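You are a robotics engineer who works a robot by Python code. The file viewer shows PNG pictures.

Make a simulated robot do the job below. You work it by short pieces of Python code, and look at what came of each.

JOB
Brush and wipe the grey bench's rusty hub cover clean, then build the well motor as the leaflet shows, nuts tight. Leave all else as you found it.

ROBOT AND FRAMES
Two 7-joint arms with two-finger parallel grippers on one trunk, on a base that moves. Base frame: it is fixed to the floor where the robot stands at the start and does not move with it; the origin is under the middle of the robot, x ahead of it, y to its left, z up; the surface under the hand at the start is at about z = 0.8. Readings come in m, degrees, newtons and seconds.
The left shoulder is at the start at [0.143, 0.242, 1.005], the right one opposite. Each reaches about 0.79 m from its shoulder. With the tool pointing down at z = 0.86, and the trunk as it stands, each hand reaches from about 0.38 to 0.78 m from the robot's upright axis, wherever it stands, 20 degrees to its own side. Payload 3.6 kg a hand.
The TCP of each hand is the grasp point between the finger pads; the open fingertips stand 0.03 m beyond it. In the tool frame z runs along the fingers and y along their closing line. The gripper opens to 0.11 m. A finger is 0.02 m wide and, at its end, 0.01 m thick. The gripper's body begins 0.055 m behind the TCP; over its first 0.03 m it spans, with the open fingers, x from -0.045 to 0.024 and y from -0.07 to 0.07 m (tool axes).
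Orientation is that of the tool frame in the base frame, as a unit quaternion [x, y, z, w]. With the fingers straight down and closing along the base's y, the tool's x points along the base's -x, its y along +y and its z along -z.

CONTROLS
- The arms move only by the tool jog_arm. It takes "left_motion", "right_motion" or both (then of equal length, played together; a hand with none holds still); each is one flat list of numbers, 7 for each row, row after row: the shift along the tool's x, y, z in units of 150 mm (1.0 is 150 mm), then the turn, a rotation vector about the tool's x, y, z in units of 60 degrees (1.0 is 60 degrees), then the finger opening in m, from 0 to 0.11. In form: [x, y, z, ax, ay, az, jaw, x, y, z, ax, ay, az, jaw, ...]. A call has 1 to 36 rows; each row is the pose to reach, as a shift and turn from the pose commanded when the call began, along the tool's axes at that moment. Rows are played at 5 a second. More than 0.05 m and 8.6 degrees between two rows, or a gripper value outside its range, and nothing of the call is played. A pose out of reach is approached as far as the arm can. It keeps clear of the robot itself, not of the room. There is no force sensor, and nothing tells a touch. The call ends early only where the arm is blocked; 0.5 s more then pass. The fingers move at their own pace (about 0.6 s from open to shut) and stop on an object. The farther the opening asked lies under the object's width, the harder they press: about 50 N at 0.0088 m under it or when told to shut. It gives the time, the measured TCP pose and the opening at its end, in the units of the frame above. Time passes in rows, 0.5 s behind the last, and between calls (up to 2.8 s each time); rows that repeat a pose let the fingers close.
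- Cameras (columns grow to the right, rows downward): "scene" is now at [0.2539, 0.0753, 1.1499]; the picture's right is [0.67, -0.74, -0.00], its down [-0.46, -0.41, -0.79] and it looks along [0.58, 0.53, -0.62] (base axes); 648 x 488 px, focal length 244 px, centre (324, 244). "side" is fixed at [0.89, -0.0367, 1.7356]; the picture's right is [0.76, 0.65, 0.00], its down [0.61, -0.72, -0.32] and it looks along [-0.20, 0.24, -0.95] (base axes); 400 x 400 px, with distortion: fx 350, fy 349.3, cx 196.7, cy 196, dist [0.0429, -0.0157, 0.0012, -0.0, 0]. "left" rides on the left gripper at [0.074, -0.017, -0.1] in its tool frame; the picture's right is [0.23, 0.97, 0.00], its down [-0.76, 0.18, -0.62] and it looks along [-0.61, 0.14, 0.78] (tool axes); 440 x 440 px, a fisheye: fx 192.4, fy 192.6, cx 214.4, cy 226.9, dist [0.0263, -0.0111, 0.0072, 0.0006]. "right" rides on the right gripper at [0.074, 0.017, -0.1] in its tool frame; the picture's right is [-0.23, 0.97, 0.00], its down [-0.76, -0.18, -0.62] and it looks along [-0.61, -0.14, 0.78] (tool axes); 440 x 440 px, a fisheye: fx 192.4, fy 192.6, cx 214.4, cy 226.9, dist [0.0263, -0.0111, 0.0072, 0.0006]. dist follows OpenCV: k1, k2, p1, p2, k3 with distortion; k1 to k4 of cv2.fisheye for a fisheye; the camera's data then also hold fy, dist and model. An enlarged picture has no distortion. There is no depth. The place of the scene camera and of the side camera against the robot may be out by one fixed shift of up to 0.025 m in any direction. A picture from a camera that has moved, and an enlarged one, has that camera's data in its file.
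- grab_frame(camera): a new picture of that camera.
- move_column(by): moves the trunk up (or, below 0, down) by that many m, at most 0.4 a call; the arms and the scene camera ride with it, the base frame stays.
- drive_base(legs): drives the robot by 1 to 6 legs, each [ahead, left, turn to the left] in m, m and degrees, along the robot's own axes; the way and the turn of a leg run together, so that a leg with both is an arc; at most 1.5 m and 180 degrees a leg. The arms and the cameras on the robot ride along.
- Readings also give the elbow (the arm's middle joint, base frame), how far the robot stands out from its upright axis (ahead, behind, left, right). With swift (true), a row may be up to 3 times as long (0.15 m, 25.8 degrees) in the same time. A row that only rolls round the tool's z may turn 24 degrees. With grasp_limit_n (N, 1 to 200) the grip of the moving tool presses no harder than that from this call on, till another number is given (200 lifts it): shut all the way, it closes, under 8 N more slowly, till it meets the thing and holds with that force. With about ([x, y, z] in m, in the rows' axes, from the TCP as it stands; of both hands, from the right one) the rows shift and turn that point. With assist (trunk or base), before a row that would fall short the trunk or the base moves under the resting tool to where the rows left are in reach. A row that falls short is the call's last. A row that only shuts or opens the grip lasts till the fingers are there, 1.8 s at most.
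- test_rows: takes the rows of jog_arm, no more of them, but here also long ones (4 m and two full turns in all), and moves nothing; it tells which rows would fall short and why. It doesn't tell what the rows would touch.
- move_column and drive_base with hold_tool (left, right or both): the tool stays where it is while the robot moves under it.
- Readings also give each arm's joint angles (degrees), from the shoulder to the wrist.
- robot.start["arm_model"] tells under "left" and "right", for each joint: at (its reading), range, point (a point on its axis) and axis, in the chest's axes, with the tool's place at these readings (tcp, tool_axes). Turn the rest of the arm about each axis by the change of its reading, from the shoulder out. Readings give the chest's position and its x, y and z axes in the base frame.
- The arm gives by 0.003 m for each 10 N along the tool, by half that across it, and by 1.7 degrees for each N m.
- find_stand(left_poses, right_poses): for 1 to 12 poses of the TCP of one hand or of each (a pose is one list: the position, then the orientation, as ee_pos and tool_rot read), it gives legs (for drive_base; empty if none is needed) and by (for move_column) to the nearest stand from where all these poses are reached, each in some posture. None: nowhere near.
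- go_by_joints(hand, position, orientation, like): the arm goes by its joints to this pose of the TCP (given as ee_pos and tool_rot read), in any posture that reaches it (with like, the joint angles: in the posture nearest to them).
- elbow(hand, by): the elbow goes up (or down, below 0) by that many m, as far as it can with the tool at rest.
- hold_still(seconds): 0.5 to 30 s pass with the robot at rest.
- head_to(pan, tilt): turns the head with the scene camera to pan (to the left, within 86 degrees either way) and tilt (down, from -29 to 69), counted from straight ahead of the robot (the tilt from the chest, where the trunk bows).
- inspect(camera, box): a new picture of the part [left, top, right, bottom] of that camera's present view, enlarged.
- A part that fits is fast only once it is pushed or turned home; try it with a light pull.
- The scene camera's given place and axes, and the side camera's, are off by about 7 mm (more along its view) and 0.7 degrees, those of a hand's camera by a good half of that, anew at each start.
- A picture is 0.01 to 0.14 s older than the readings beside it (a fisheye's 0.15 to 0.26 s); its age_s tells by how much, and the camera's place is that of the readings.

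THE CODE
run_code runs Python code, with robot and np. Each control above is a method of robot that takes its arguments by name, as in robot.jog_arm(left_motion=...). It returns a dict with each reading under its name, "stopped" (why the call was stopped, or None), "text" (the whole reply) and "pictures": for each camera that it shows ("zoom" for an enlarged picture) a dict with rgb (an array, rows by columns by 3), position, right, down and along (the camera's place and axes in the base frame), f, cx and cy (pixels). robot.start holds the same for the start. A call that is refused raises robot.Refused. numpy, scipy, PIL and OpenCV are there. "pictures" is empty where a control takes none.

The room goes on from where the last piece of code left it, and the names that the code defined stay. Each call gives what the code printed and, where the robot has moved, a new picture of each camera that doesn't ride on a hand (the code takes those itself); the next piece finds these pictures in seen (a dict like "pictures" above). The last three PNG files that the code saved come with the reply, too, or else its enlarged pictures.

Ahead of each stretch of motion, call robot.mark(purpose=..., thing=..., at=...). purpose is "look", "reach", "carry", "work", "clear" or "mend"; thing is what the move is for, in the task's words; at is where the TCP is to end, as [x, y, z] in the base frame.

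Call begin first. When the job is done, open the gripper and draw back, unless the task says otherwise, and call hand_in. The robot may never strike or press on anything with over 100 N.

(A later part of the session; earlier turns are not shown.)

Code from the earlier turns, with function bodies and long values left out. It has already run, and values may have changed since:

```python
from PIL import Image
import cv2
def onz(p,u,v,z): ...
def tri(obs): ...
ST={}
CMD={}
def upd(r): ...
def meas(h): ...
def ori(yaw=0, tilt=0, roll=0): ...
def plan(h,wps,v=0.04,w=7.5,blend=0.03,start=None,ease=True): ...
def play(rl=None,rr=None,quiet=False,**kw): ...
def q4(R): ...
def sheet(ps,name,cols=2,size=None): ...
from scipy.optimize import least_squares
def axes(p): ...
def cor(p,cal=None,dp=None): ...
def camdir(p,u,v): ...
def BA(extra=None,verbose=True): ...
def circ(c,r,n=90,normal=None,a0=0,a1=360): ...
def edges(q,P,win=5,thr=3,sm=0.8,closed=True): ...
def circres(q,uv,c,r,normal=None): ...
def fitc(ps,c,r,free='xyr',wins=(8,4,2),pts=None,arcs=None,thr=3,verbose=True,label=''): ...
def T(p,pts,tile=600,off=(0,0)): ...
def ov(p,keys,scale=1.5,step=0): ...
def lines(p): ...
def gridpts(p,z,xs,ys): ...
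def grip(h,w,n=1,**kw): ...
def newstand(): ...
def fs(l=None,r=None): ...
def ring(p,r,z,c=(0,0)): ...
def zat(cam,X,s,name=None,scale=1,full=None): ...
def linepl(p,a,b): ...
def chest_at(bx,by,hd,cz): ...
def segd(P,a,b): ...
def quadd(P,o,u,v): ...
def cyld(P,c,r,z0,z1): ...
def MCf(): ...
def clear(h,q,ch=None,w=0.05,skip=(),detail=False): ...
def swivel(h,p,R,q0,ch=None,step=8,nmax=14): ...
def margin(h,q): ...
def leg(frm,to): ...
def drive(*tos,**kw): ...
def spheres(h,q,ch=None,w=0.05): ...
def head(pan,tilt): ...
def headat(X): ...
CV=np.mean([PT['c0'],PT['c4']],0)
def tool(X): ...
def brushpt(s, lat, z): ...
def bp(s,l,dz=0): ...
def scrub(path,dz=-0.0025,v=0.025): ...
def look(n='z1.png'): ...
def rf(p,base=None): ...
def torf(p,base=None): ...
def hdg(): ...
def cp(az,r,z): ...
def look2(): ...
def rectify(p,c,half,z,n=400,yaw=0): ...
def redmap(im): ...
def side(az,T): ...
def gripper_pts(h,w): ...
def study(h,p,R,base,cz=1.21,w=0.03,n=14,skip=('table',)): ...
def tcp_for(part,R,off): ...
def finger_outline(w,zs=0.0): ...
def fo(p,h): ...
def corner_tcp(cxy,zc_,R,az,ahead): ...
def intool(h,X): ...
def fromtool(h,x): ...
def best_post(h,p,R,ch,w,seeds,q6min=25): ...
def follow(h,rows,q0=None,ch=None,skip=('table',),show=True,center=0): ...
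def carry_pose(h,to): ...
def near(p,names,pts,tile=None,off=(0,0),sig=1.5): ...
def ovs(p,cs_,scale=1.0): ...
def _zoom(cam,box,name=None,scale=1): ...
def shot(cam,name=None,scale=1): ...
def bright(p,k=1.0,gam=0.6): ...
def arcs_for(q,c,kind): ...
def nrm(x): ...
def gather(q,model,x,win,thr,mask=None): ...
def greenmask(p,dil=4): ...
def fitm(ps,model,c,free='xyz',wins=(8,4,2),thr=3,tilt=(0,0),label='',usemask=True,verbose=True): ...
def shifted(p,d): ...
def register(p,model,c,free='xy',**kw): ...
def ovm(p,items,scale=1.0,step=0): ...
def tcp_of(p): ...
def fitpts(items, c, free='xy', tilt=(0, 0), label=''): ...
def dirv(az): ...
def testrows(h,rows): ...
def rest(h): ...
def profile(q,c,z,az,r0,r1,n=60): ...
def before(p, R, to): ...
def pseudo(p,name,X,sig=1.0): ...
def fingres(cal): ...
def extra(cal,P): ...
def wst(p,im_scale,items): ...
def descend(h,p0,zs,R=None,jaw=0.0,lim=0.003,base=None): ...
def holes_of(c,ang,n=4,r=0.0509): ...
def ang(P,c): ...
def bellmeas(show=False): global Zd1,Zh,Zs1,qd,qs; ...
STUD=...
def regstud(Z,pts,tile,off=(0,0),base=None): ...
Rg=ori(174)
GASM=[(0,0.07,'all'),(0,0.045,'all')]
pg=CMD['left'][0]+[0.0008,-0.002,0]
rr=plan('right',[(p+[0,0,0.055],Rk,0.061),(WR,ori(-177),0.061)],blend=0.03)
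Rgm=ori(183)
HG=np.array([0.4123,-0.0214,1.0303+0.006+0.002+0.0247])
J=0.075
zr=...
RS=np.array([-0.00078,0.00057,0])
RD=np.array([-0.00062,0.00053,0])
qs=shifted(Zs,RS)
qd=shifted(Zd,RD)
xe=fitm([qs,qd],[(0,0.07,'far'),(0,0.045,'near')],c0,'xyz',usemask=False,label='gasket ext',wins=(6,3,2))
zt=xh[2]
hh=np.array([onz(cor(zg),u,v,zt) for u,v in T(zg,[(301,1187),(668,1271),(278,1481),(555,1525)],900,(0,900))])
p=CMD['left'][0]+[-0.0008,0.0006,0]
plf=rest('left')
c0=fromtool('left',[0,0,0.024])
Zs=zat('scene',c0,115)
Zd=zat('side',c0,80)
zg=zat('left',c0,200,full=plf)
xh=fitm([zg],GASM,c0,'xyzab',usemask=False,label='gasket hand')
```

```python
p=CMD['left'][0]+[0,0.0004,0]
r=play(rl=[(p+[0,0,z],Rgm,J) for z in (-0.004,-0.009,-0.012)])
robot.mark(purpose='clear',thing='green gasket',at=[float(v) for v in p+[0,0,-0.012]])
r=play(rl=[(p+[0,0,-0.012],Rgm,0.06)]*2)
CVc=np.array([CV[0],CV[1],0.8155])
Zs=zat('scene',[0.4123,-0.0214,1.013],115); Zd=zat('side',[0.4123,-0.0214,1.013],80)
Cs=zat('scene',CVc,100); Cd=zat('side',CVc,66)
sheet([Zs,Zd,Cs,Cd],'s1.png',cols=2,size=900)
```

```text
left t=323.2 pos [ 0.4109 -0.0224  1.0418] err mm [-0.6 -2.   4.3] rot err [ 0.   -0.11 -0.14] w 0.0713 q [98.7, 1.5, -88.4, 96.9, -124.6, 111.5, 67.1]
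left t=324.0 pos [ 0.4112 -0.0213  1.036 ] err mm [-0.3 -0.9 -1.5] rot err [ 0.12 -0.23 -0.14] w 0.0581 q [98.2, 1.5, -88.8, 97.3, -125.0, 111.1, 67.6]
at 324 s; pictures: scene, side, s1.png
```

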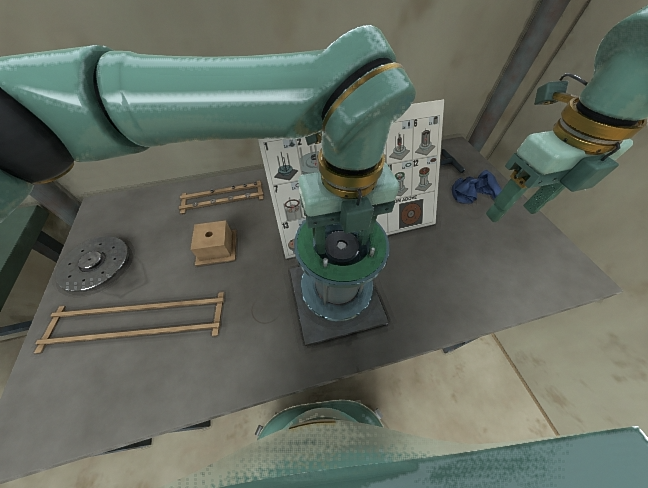

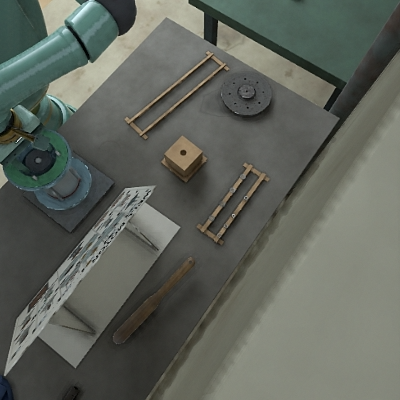

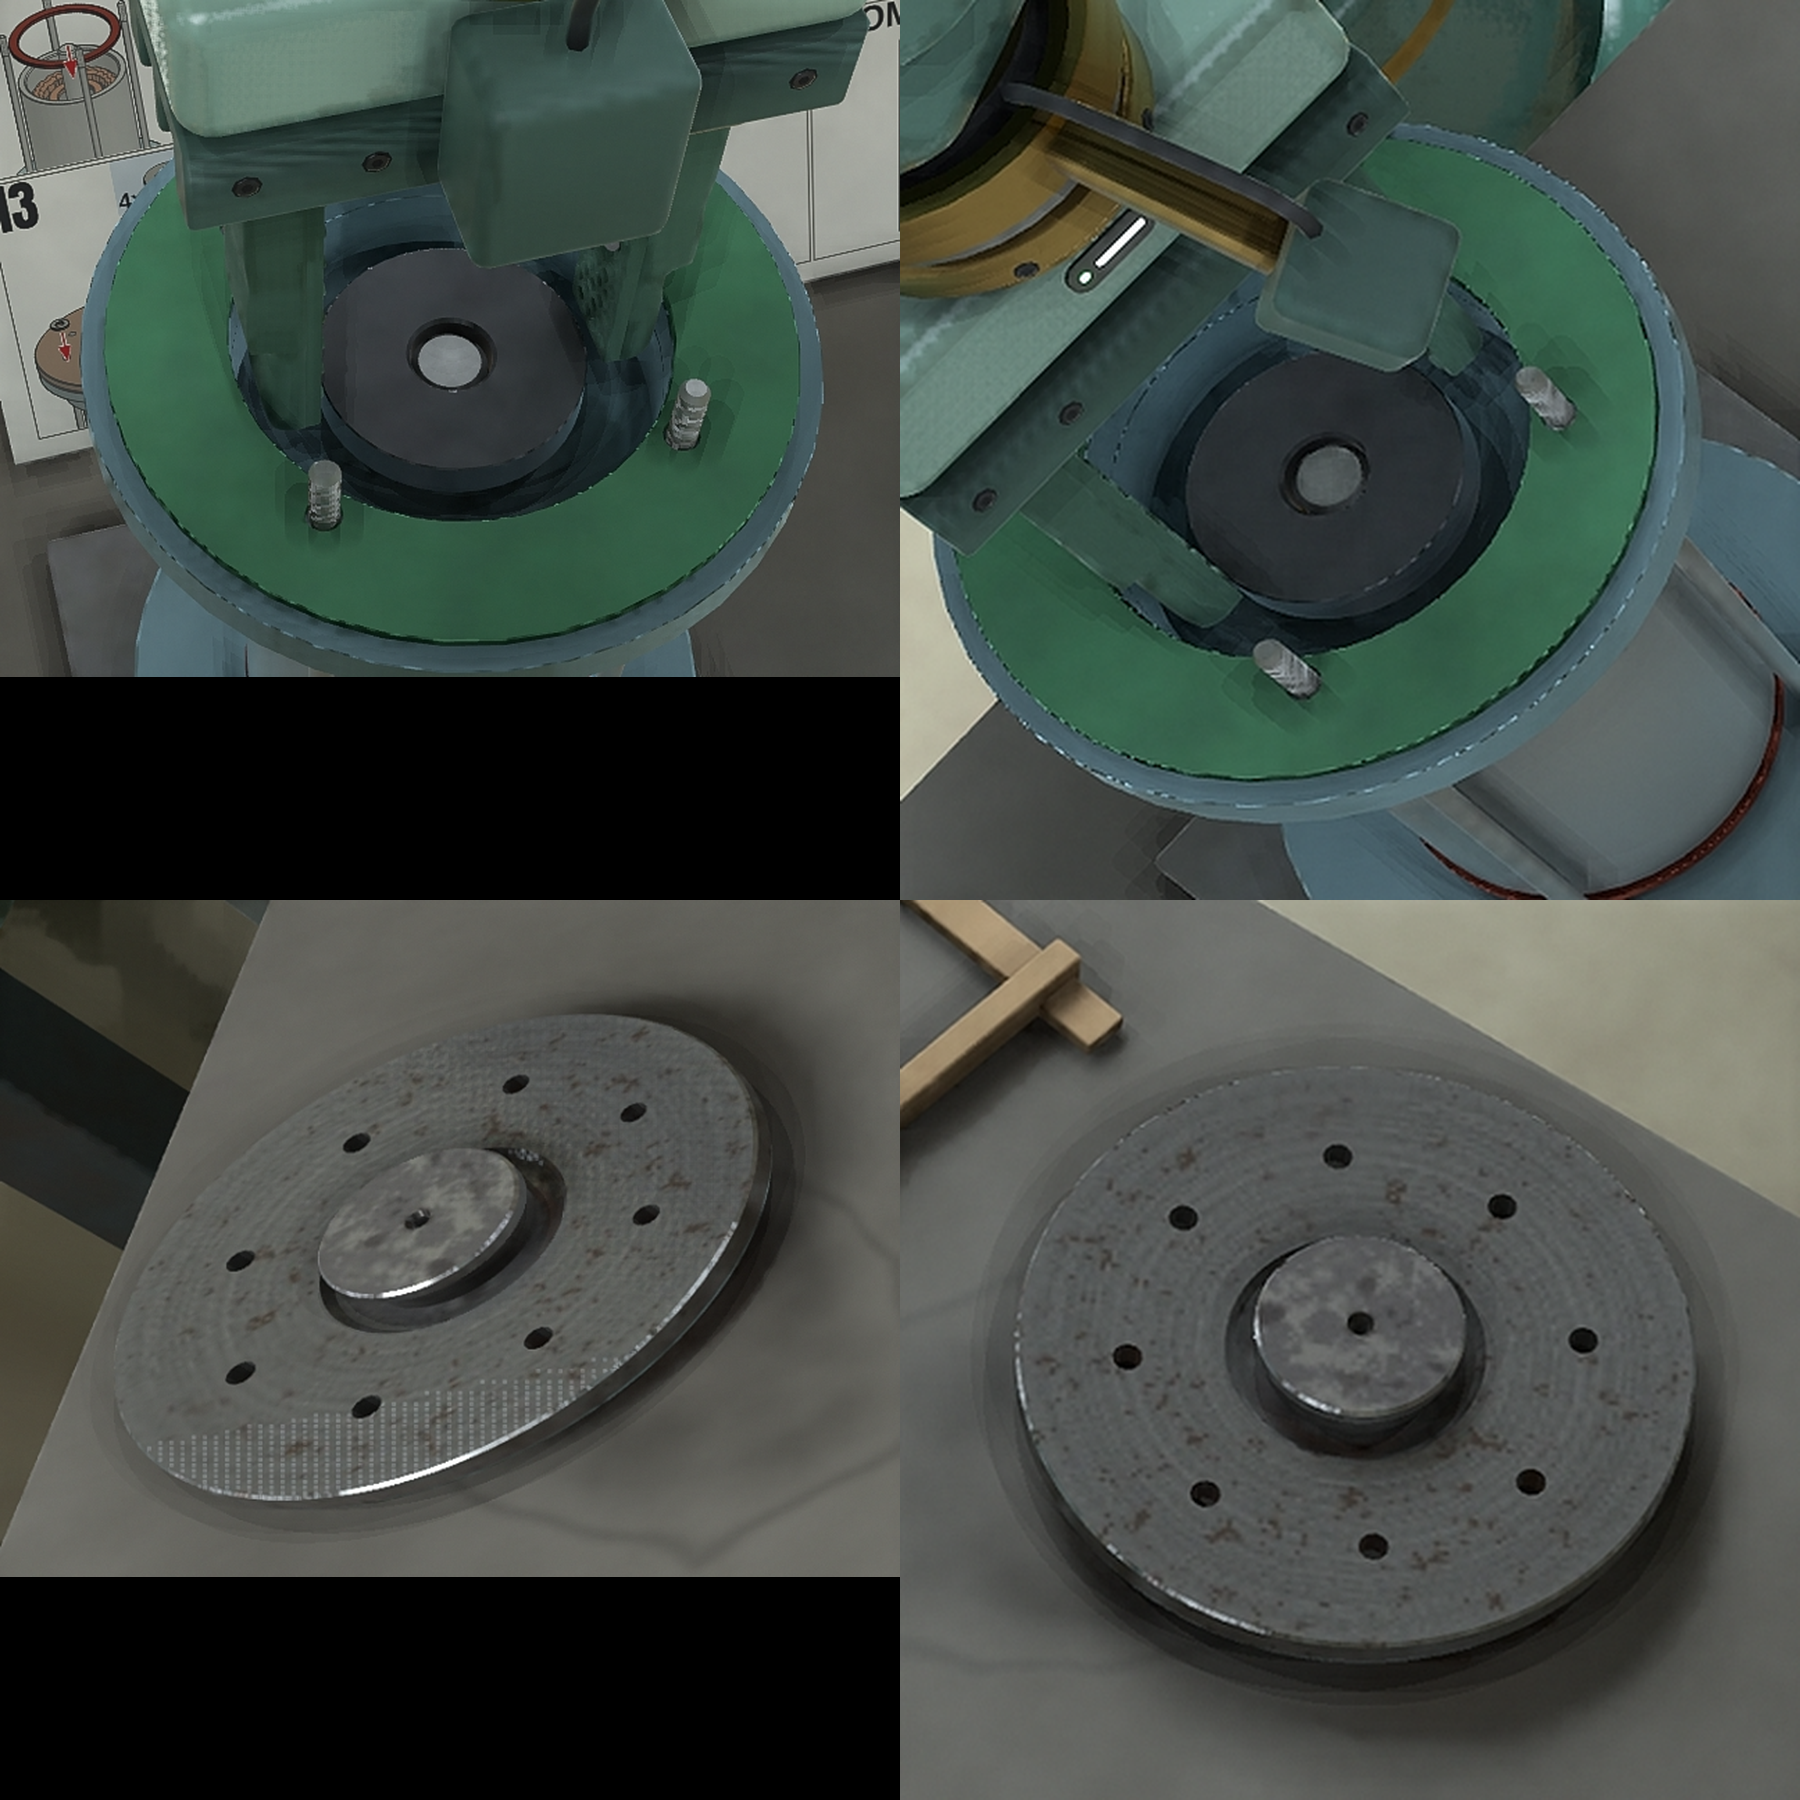

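```python
qd=shifted(Cd,RD); qs=shifted(Cs,RS)
hd=np.array([onz(qd,u,v,0.8155) for u,v in T(Cd,[(1338,1156),(1502,1206),(1583,1340),(1531,1482),(1374,1546),(1206,1493),(1127,1356),(1183,1217)],900,(900,900))])
hs=np.array([onz(qs,u,v,0.8155) for u,v in T(Cs,[(516,1084),(633,1112),(646,1214),(538,1337),(366,1407),(240,1372),(240,1260),(356,1142)],900,(0,900))])
for h_ in (hd,hs):
    c_=h_.mean(0); print(c_,np.round(np.degrees(np.arctan2(h_[:,1]-c_[1],h_[:,0]-c_[0]))%45,2),np.round(np.linalg.norm(h_-c_,axis=1),4))
print(tri([(qd,)+T(Cd,[(1360,1323)],900,(900,900))[0],(qs,)+T(Cs,[(417,1218)],900,(0,900))[0]]))
CK=np.array([hd.mean(0)[0],hd.mean(0)[1],0.8155])
for yw in (150,165,183,200,215,228):
    p=CMD['left'][0]
    rl=plan('left',[(p+[0,0,0.045],None,0.06),(np.array([0.46,0.2,1.07]),None,0.065),(CK*[1,1,0]+[0,0,0.90],ori(yw),0.07),(CK*[1,1,0]+[0,0,0.846],ori(yw),0.07)])
    print(yw,end=' '); follow('left',rl,skip=('table','cover'))
```

```text
[0.6063 0.5384 0.8155] [41.7  41.85 41.87 41.75 41.87 41.89 41.85 41.86] [0.0508 0.0508 0.0508 0.0508 0.0508 0.0507 0.051  0.0509]
[0.6087 0.5392 0.8155] [41.54 41.64 41.77 41.92 41.85 41.47 41.66 41.84] [0.0507 0.0509 0.0511 0.0509 0.0512 0.0509 0.0511 0.0512]
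(array([0.607 , 0.5368, 0.8273]), [7.959002445261225e-05, 7.959002445286785e-05])
150 end q [  81.   54. -101.   55. -106.   78.  -47.] min margin 25 max err 0.0000 {'studs': (0.02, 0.173), 'stator': (0.051, 0.223), 'bell': (0.017, 0.189)}
165 end q [  80.   54.  -99.   55. -107.   78.  -32.] min margin 25 max err 0.0000 {'studs': (0.02, 0.173), 'stator': (0.051, 0.223), 'bell': (0.017, 0.189)}
183 end q [  79.   54.  -97.   55. -108.   79.  -14.] min margin 25 max err 0.0000 {'studs': (0.02, 0.173), 'stator': (0.051, 0.223), 'bell': (0.017, 0.189)}
200 end q [  78.   54.  -95.   55. -110.   80.    2.] min margin 25 max err 0.0000 {'studs': (0.02, 0.173), 'stator': (0.051, 0.223), 'bell': (0.017, 0.189)}
215 end q [  78.   54.  -93.   55. -111.   80.   17.] min margin 25 max err 0.0000 {'studs': (0.02, 0.173), 'stator': (0.051, 0.223), 'bell': (0.017, 0.189)}
228 end q [  77.   54.  -91.   55. -112.   81.   30.] min margin 25 max err 0.0000 {'studs': (0.02, 0.173), 'stator': (0.051, 0.223), 'bell': (0.017, 0.189)}
at 324 s; pictures: none, as the robot has not moved
```

```python
Rc=ori(153.8); CK=np.array([0.6067,0.5378,0.8155])
p=CMD['left'][0]
rl=plan('left',[(p+[0,0,0.045],None,0.06),(np.array([0.46,0.2,1.07]),ori(172),0.065),(CK*[1,1,0]+[-0.01,-0.025,0.92],Rc,0.07),(CK*[1,1,0]+[0,0,0.872],Rc,0.07)],blend=0.04); rl+=[rl[-1]]
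if testrows('left',rl):
    robot.mark(purpose='reach',thing='hub cover',at=[0.6067,0.5378,0.846])
    r=play(rl=rl)
    plf=rest('left'); zc_=zat('left',CK,150,full=plf)
    COVM=[(0,0.0748,'far')]
    Image.fromarray(np.asarray(bright(zc_))).resize((1100,1100),Image.LANCZOS).save('z1.png')
```

```text
left every row is in reach
left t=328.5 pos [0.6039 0.5377 0.8687] err mm [-2.8 -0.1 -3.3] rot err [ 0.31 -0.19  0.18] w 0.0698 q [83.8, 57.4, -99.3, 60.4, -109.5, 81.1, -41.2]
left at rest [0.6037 0.5386 0.8703] err mm [-3.   0.8 -1.7] rot [ 0.29 -0.07  0.29]
Traceback (most recent call last):
  File "code185", line 10, in <module>
    Image.fromarray(np.asarray(bright(zc_))).resize((1100,1100),Image.LANCZOS).save('z1.png')
    ~~~~~~~~~~~~~~~^^^^^^^^^^^^^^^^^^^^^^^^^
TypeError: Cannot handle this data type: (1, 1), |O
at 329 s; pictures: scene, side, 770_zoom.png
```

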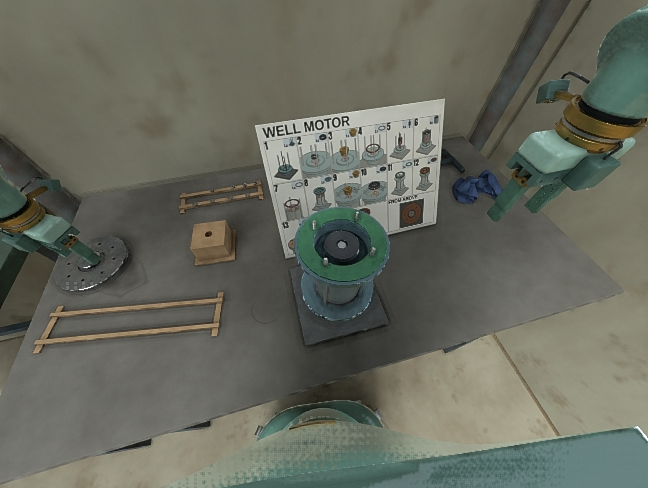

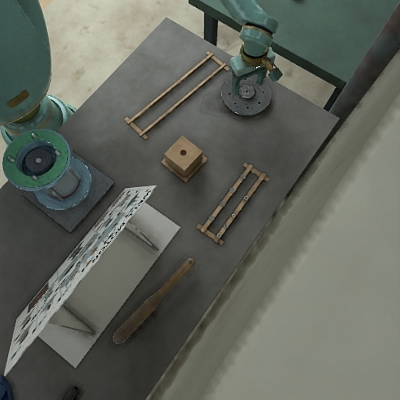

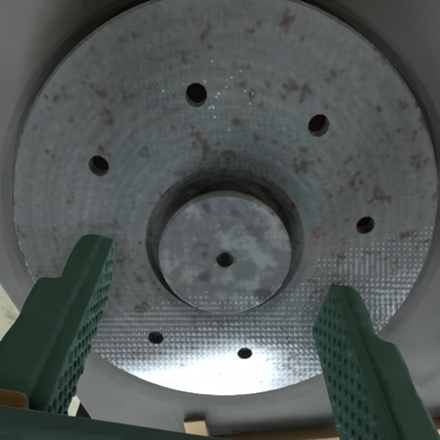

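```python
def blob(Z,X,r,z=None,dark=True,show=False):
    # centroid and diameter of a dark round hole near X, measured on a rectified patch at height z
    q=Z if Z.get('raw') else cor(Z); z=X[2] if z is None else z; half=r*2.2; n=120
    qq=dict(q); qq['raw']=True
    im=rectify(qq,X,half,z,n).astype(float).mean(2)
    lo=np.percentile(im,6); hi=np.median(im); m=(im<(lo+hi)/2+0.12*(hi-lo)).astype('uint8')
    k,lab,st,ce=cv2.connectedComponentsWithStats(m)
    if k<2: return None
    i=1+np.argmax([st[j,4]/(1+np.hypot(*(ce[j]-n/2))/15) for j in range(1,k)])
    cnt=max(cv2.findContours((lab==i).astype('uint8'),cv2.RETR_EXTERNAL,cv2.CHAIN_APPROX_NONE)[0],key=len); hull=cv2.convexHull(cnt)
    M=cv2.moments(hull); cx,cy=M['m10']/M['m00'],M['m01']/M['m00']; s=2*half/(n-1)
    return np.array([X[0]-(cy*s-half),X[1]-(cx*s-half),z]),2*np.sqrt(M['m00']/np.pi)*s+s
def fitholes(P,ks,ang0,c,n=8):
    def f(x): return np.concatenate([(x[:2]+x[3]*dirv(x[2]+45+360/n*k)[:2]-p[:2]) for p,k in zip(P,ks)])*1000
    s=least_squares(f,[c[0],c[1],ang0,0.0509],x_scale=[.001,.001,1,.001]); return s.x,np.round(s.fun,2)
hp=np.array([onz(cor(zc_),u,v,0.8155) for u,v in [(99,165),(196,94),(318,125),(365,225),(245,353),(155,338)]])
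res=[blob(zc_,X,0.0035) for X in hp]
print([np.round(r_[1],4) for r_ in res])
P=np.array([r_[0] for r_ in res]); ks=np.round((np.degrees(np.arctan2(P[:,1]-CK[1],P[:,0]-CK[0]))-(-3.17+45))/45)
x,e=fitholes(P,ks,-3.17,CK); print(x,e)
print('rel',x[:2]-meas('left')[0][:2], 'scale z', cor(zc_)['position'][2]-(cor(zc_)['position'][2]-0.8155)*0.05085/x[3])
Zs=zat('scene',[0.4123,-0.0214,1.02],115); Zd=zat('side',[0.4123,-0.0214,1.02],72)
sheet([Zs,Zd],'s1.png',cols=2,size=950)
```

```text
[np.float64(0.0066), np.float64(0.0066), np.float64(0.0066), np.float64(0.0066), np.float64(0.0064), np.float64(0.0067)]
[ 0.606   0.5368 -3.1854  0.0511] [ 0.03 -0.   -0.   -0.02  0.01  0.02  0.01  0.04 -0.09  0.01  0.03 -0.05]
rel [ 0.0023 -0.0018] scale z 0.816298809734963
at 329 s; pictures: s1.png
```

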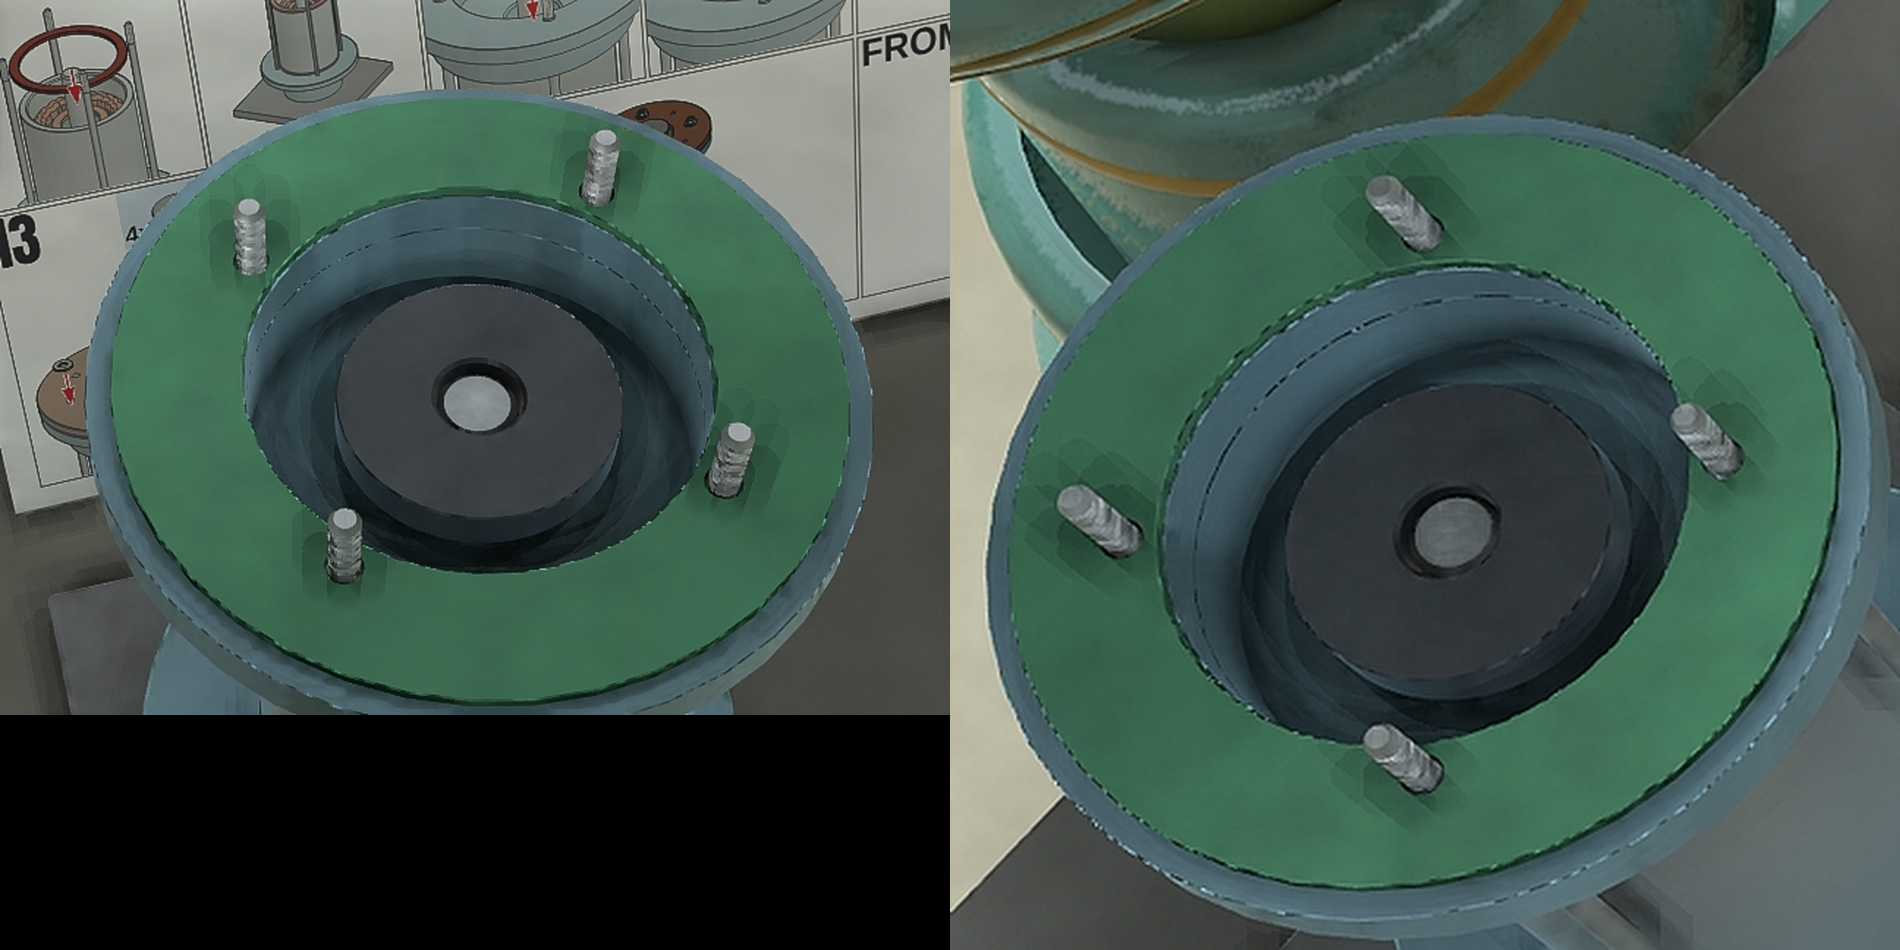

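```python
qs=regstud(Zs,{'FL':(248,207),'FR':(604,138),'NL':(344,518),'NR':(739,432)},950); qd=regstud(Zd,{'FL':(1686,416),'FR':(1379,738),'NL':(1381,188),'NR':(1072,498)},950,(950,0))
p=CMD['left'][0]+[0.0023,-0.0018,0]
r=play(rl=[(p+[0,0,-0.008],Rc,0.066),(p+[0,0,-0.018],Rc,0.061),(p+[0,0,-0.0235],Rc,0.056),(p+[0,0,-0.0235],Rc,0.052),(p+[0,0,-0.0235],Rc,0.0),(p+[0,0,-0.0235],Rc,0.0)],grasp_limit_n=200)
def covmeas(Z,c,ang0,skip=(),z=None,label=''):
    H=holes_of(c,ang0,8); P=[];ks=[]
    for k,X in enumerate(H):
        if k in skip: continue
        b=blob(Z,X,0.0035)
        if b is not None and 0.0055<b[1]<0.0076 and np.linalg.norm(b[0]-X)<0.004: P.append(b[0]); ks.append(k)
    x,e=fitholes(P,ks,ang0,c); print(label,'holes',ks,'c',np.round(x[:2],4),'ang %.2f r %.4f'%(x[2],x[3]),'res',np.abs(e).max()); return x,np.array(P),ks
plf=rest('left'); c0=fromtool('left',[0,0,0.0305]); zc_=zat('left',c0,190,full=plf,name='z1.png',scale=2)
x,P,ks=covmeas(zc_,c0,-3.17)
cz=cor(zc_)['position']; cc=cz+(np.r_[x[:2],c0[2]]-cz)*0.05085/x[3]; print(cc,intool('left',cc))
```

```text
reg scene [-1.02  0.46  0.  ] [array([-0.05, -0.03]), array([-0.04, -0.06]), array([ 0.01, -0.05]), array([0.07, 0.14])]
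reg side [-0.4   0.26  0.  ] [array([0.19, 0.08]), array([-0.03,  0.06]), array([-0.06,  0.02]), array([-0.1 , -0.16])]
left t=330.3 pos [0.6087 0.5359 0.8465] err mm [-0.3 -0.1 -2. ] rot err [0.03 0.11 0.18] w 0.0458 q [80.8, 54.4, -98.6, 55.5, -107.8, 78.8, -42.4]
left at rest [0.609  0.5351 0.8472] err mm [ 0.  -0.9 -1.3] rot [0.07 0.16 0.24]
 holes [0, 2, 3, 5, 6, 7] c [0.6084 0.5357] ang -3.32 r 0.0505 res 0.09
[0.6078 0.5359 0.8157] [-0.0014 -0.0002  0.0316]
at 330 s; pictures: scene, side, z1.png
```

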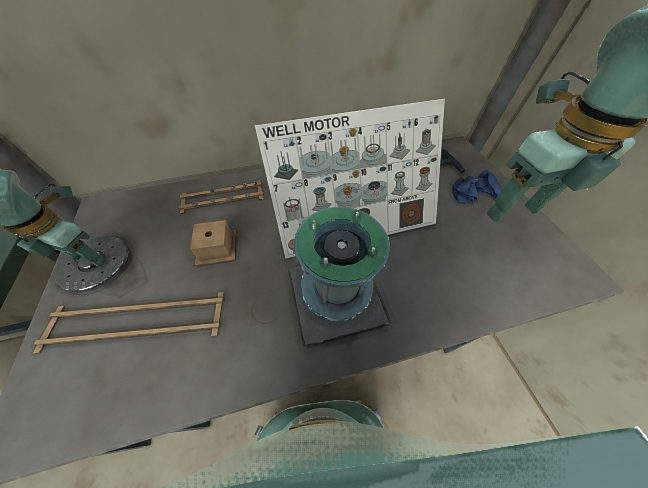

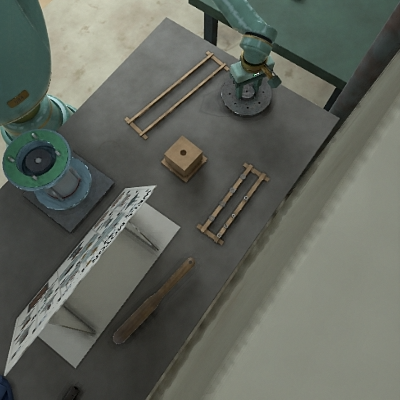

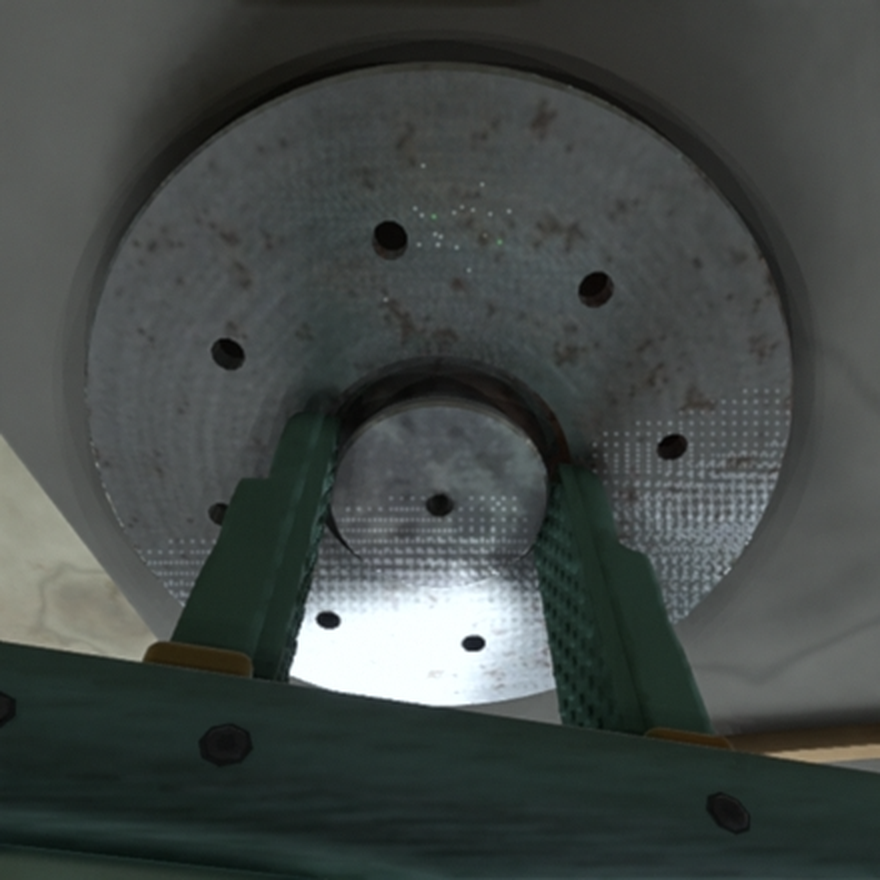

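```python
offC=intool('left',cc); Rcm=ori(160.05)
HC=np.array([0.4123,-0.0214,1.078])-Rcm.apply([offC[0],0,0])
p=CMD['left'][0]
robot.mark(purpose='carry',thing='hub cover',at=[0.4135,-0.022,1.053])
r=play(rl=[(p+[0,0,z],Rc,0.0) for z in (0.003,0.012,0.026)])
if ST['left_gripper_width']>0.04:
    rl=plan('left',[(p+[-0.005,-0.005,0.07],Rc,0.0),(np.array([0.45,0.2,1.085]),ori(158),0.0),(HC+[0.003,0.03,0.018],Rcm,0.0),(HC+[0,0,0.012],Rcm,0.0),(HC,Rcm,0.0)],v=0.032,blend=0.05); rl+=[rl[-1]]
    follow('left',rl,skip=('table','cover'))
    if testrows('left',rl): r=play(rl=rl)
```

```text
left t=331.6 pos [0.6089 0.535  0.8727] err mm [-0.1 -1.  -1.8] rot err [-0.06  0.25  0.18] w 0.0358 q [84.2, 56.4, -99.1, 58.9, -109.4, 82.3, -42.3]
at 332 s; pictures: scene, side
```

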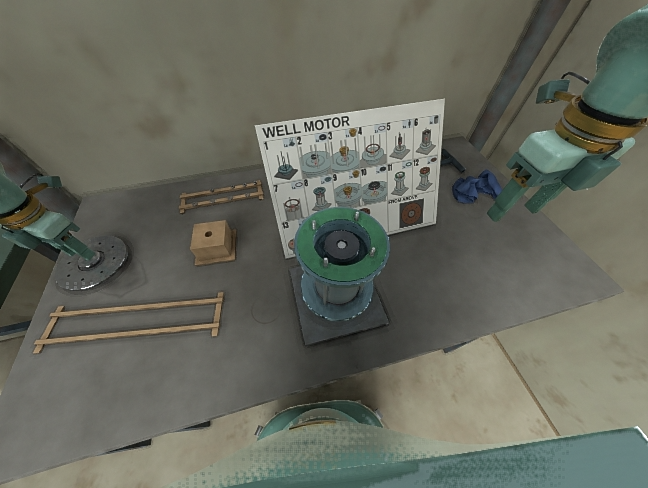

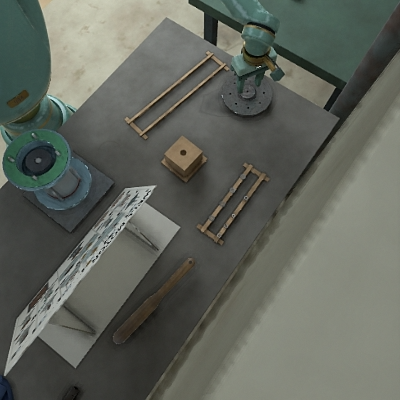

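```python
def cover_check(save=True):
    global Zs,Zd,zc_,zr,qs,qd
    plf=rest('left'); c0=fromtool('left',offC); zc_=zat('left',c0,190,full=plf)
    x,P,ks=covmeas(zc_,c0,3.0,label='hand')
    cz=cor(zc_)['position']; cc=cz+(np.r_[x[:2],c0[2]]-cz)*0.05085/x[3]; print(cc,intool('left',cc))
    Zs=zat('scene',c0-[0,0,0.01],125); Zd=zat('side',c0-[0,0,0.01],82); pr=rest('right'); zr=zat('right',c0-[0,0,0.015],80,full=pr)
    qs=shifted(Zs,RS); qd=shifted(Zd,RD)
    for q_,nm in ((qs,'scene'),(qd,'side')):
        try: covmeas(q_,cc,3.0,label=nm)
        except Exception as e: print(nm,e)
    if save: sheet([Zs,Zd,zc_,zr],'s1.png',cols=2,size=900)
    return cc
RS=np.array([-0.0009,0.0005,0]); RD=np.array([-0.0005,0.0004,0])
cc=cover_check()
```

```text
left at rest [0.6107 0.5356 0.8763] err mm [ 1.7 -0.4  1.8] rot [0.1  0.17 0.3 ]
hand holes [6] c [0.6112 0.5358] ang 3.69 r 0.0526 res 0.0
[0.6139 0.5352 0.8492] [ 0.0031 -0.001   0.027 ]
right at rest [ 0.3995 -0.2987  1.0612] err mm [-0.5  1.3  1.2] rot [ 0.13 -0.24 -0.04]
scene need at least one array to concatenate
side need at least one array to concatenate
at 332 s; pictures: s1.png
```

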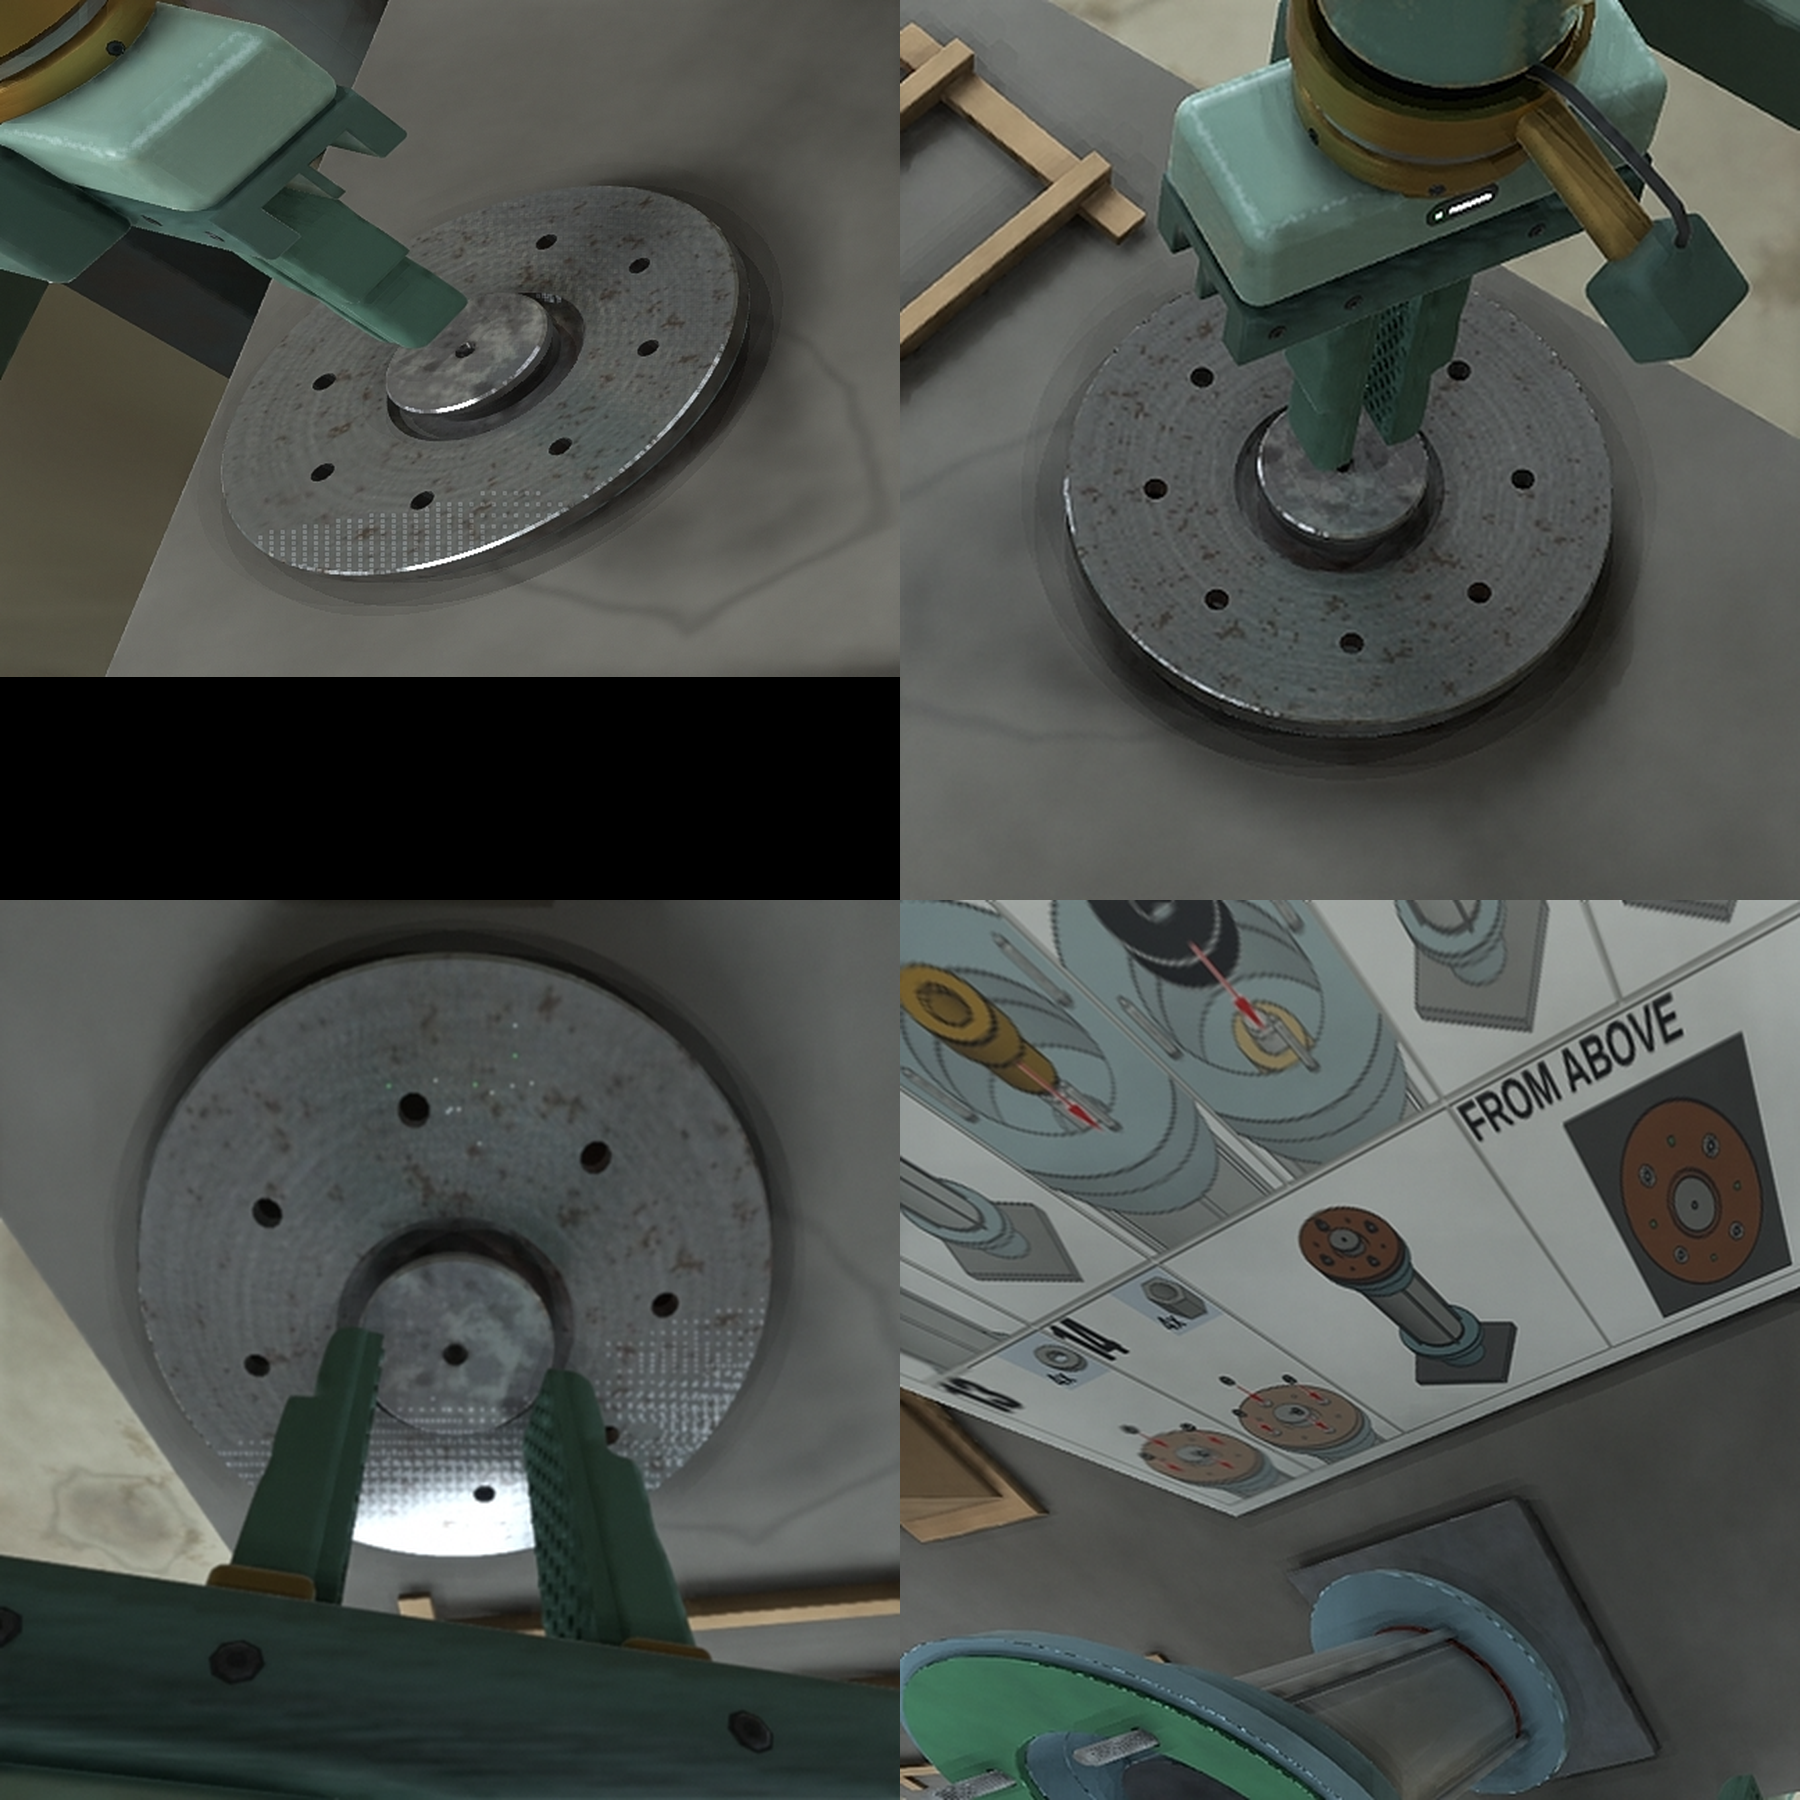

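```python
r=robot.hold_still(seconds=0.5); upd(r); print(r['text'])
plf=rest('left')
a=zat('scene',[0.607,0.537,0.822],42); b=zat('side',[0.607,0.537,0.822],30); c=zat('left',[0.607,0.537,0.822],75,full=plf)
sheet([bright(a),bright(b),bright(c),plf],'s1.png',cols=2,size=900)
```

```text
clock: 332.4
left_ee_pos: [0.6097, 0.5366, 0.873]
left_tool_rot: [0.974, -0.225, -0.001, 0.0]
left_gripper_width: 0.0
left_joint angles: [84.2, 56.3, -99.1, 58.8, -109.4, 82.3, -42.3]
left_elbow: [0.337, 0.5416, 1.1606]
right_ee_pos: [0.399, -0.299, 1.0616]
right_tool_rot: [1.0, 0.027, 0.002, 0.0]
right_gripper_width: 0.0611
right_joint angles: [91.2, 74.5, -75.3, 121.7, -128.6, 121.8, -2.8]
right_elbow: [0.1686, -0.4659, 1.2093]
trunk travel left (down, up): [-0.328, 0.435]
robot x, y, heading: [0.0396, 0.0841, -5.1]
stands out: [0.626, 0.319, 0.565, 0.604]
chest position: [0.0851, 0.076, 1.2141]
chest axes: [[0.9884, -0.087, -0.1245], [0.0876, 0.9962, 0.0], [0.124, -0.0109, 0.9922]]
head pan, tilt: [-6.3, 55.7]
left at rest [0.6108 0.5357 0.8759] err mm [ 1.8 -0.3  1.4] rot [0.1  0.18 0.29]
at 332 s; pictures: scene, side, s1.png
```

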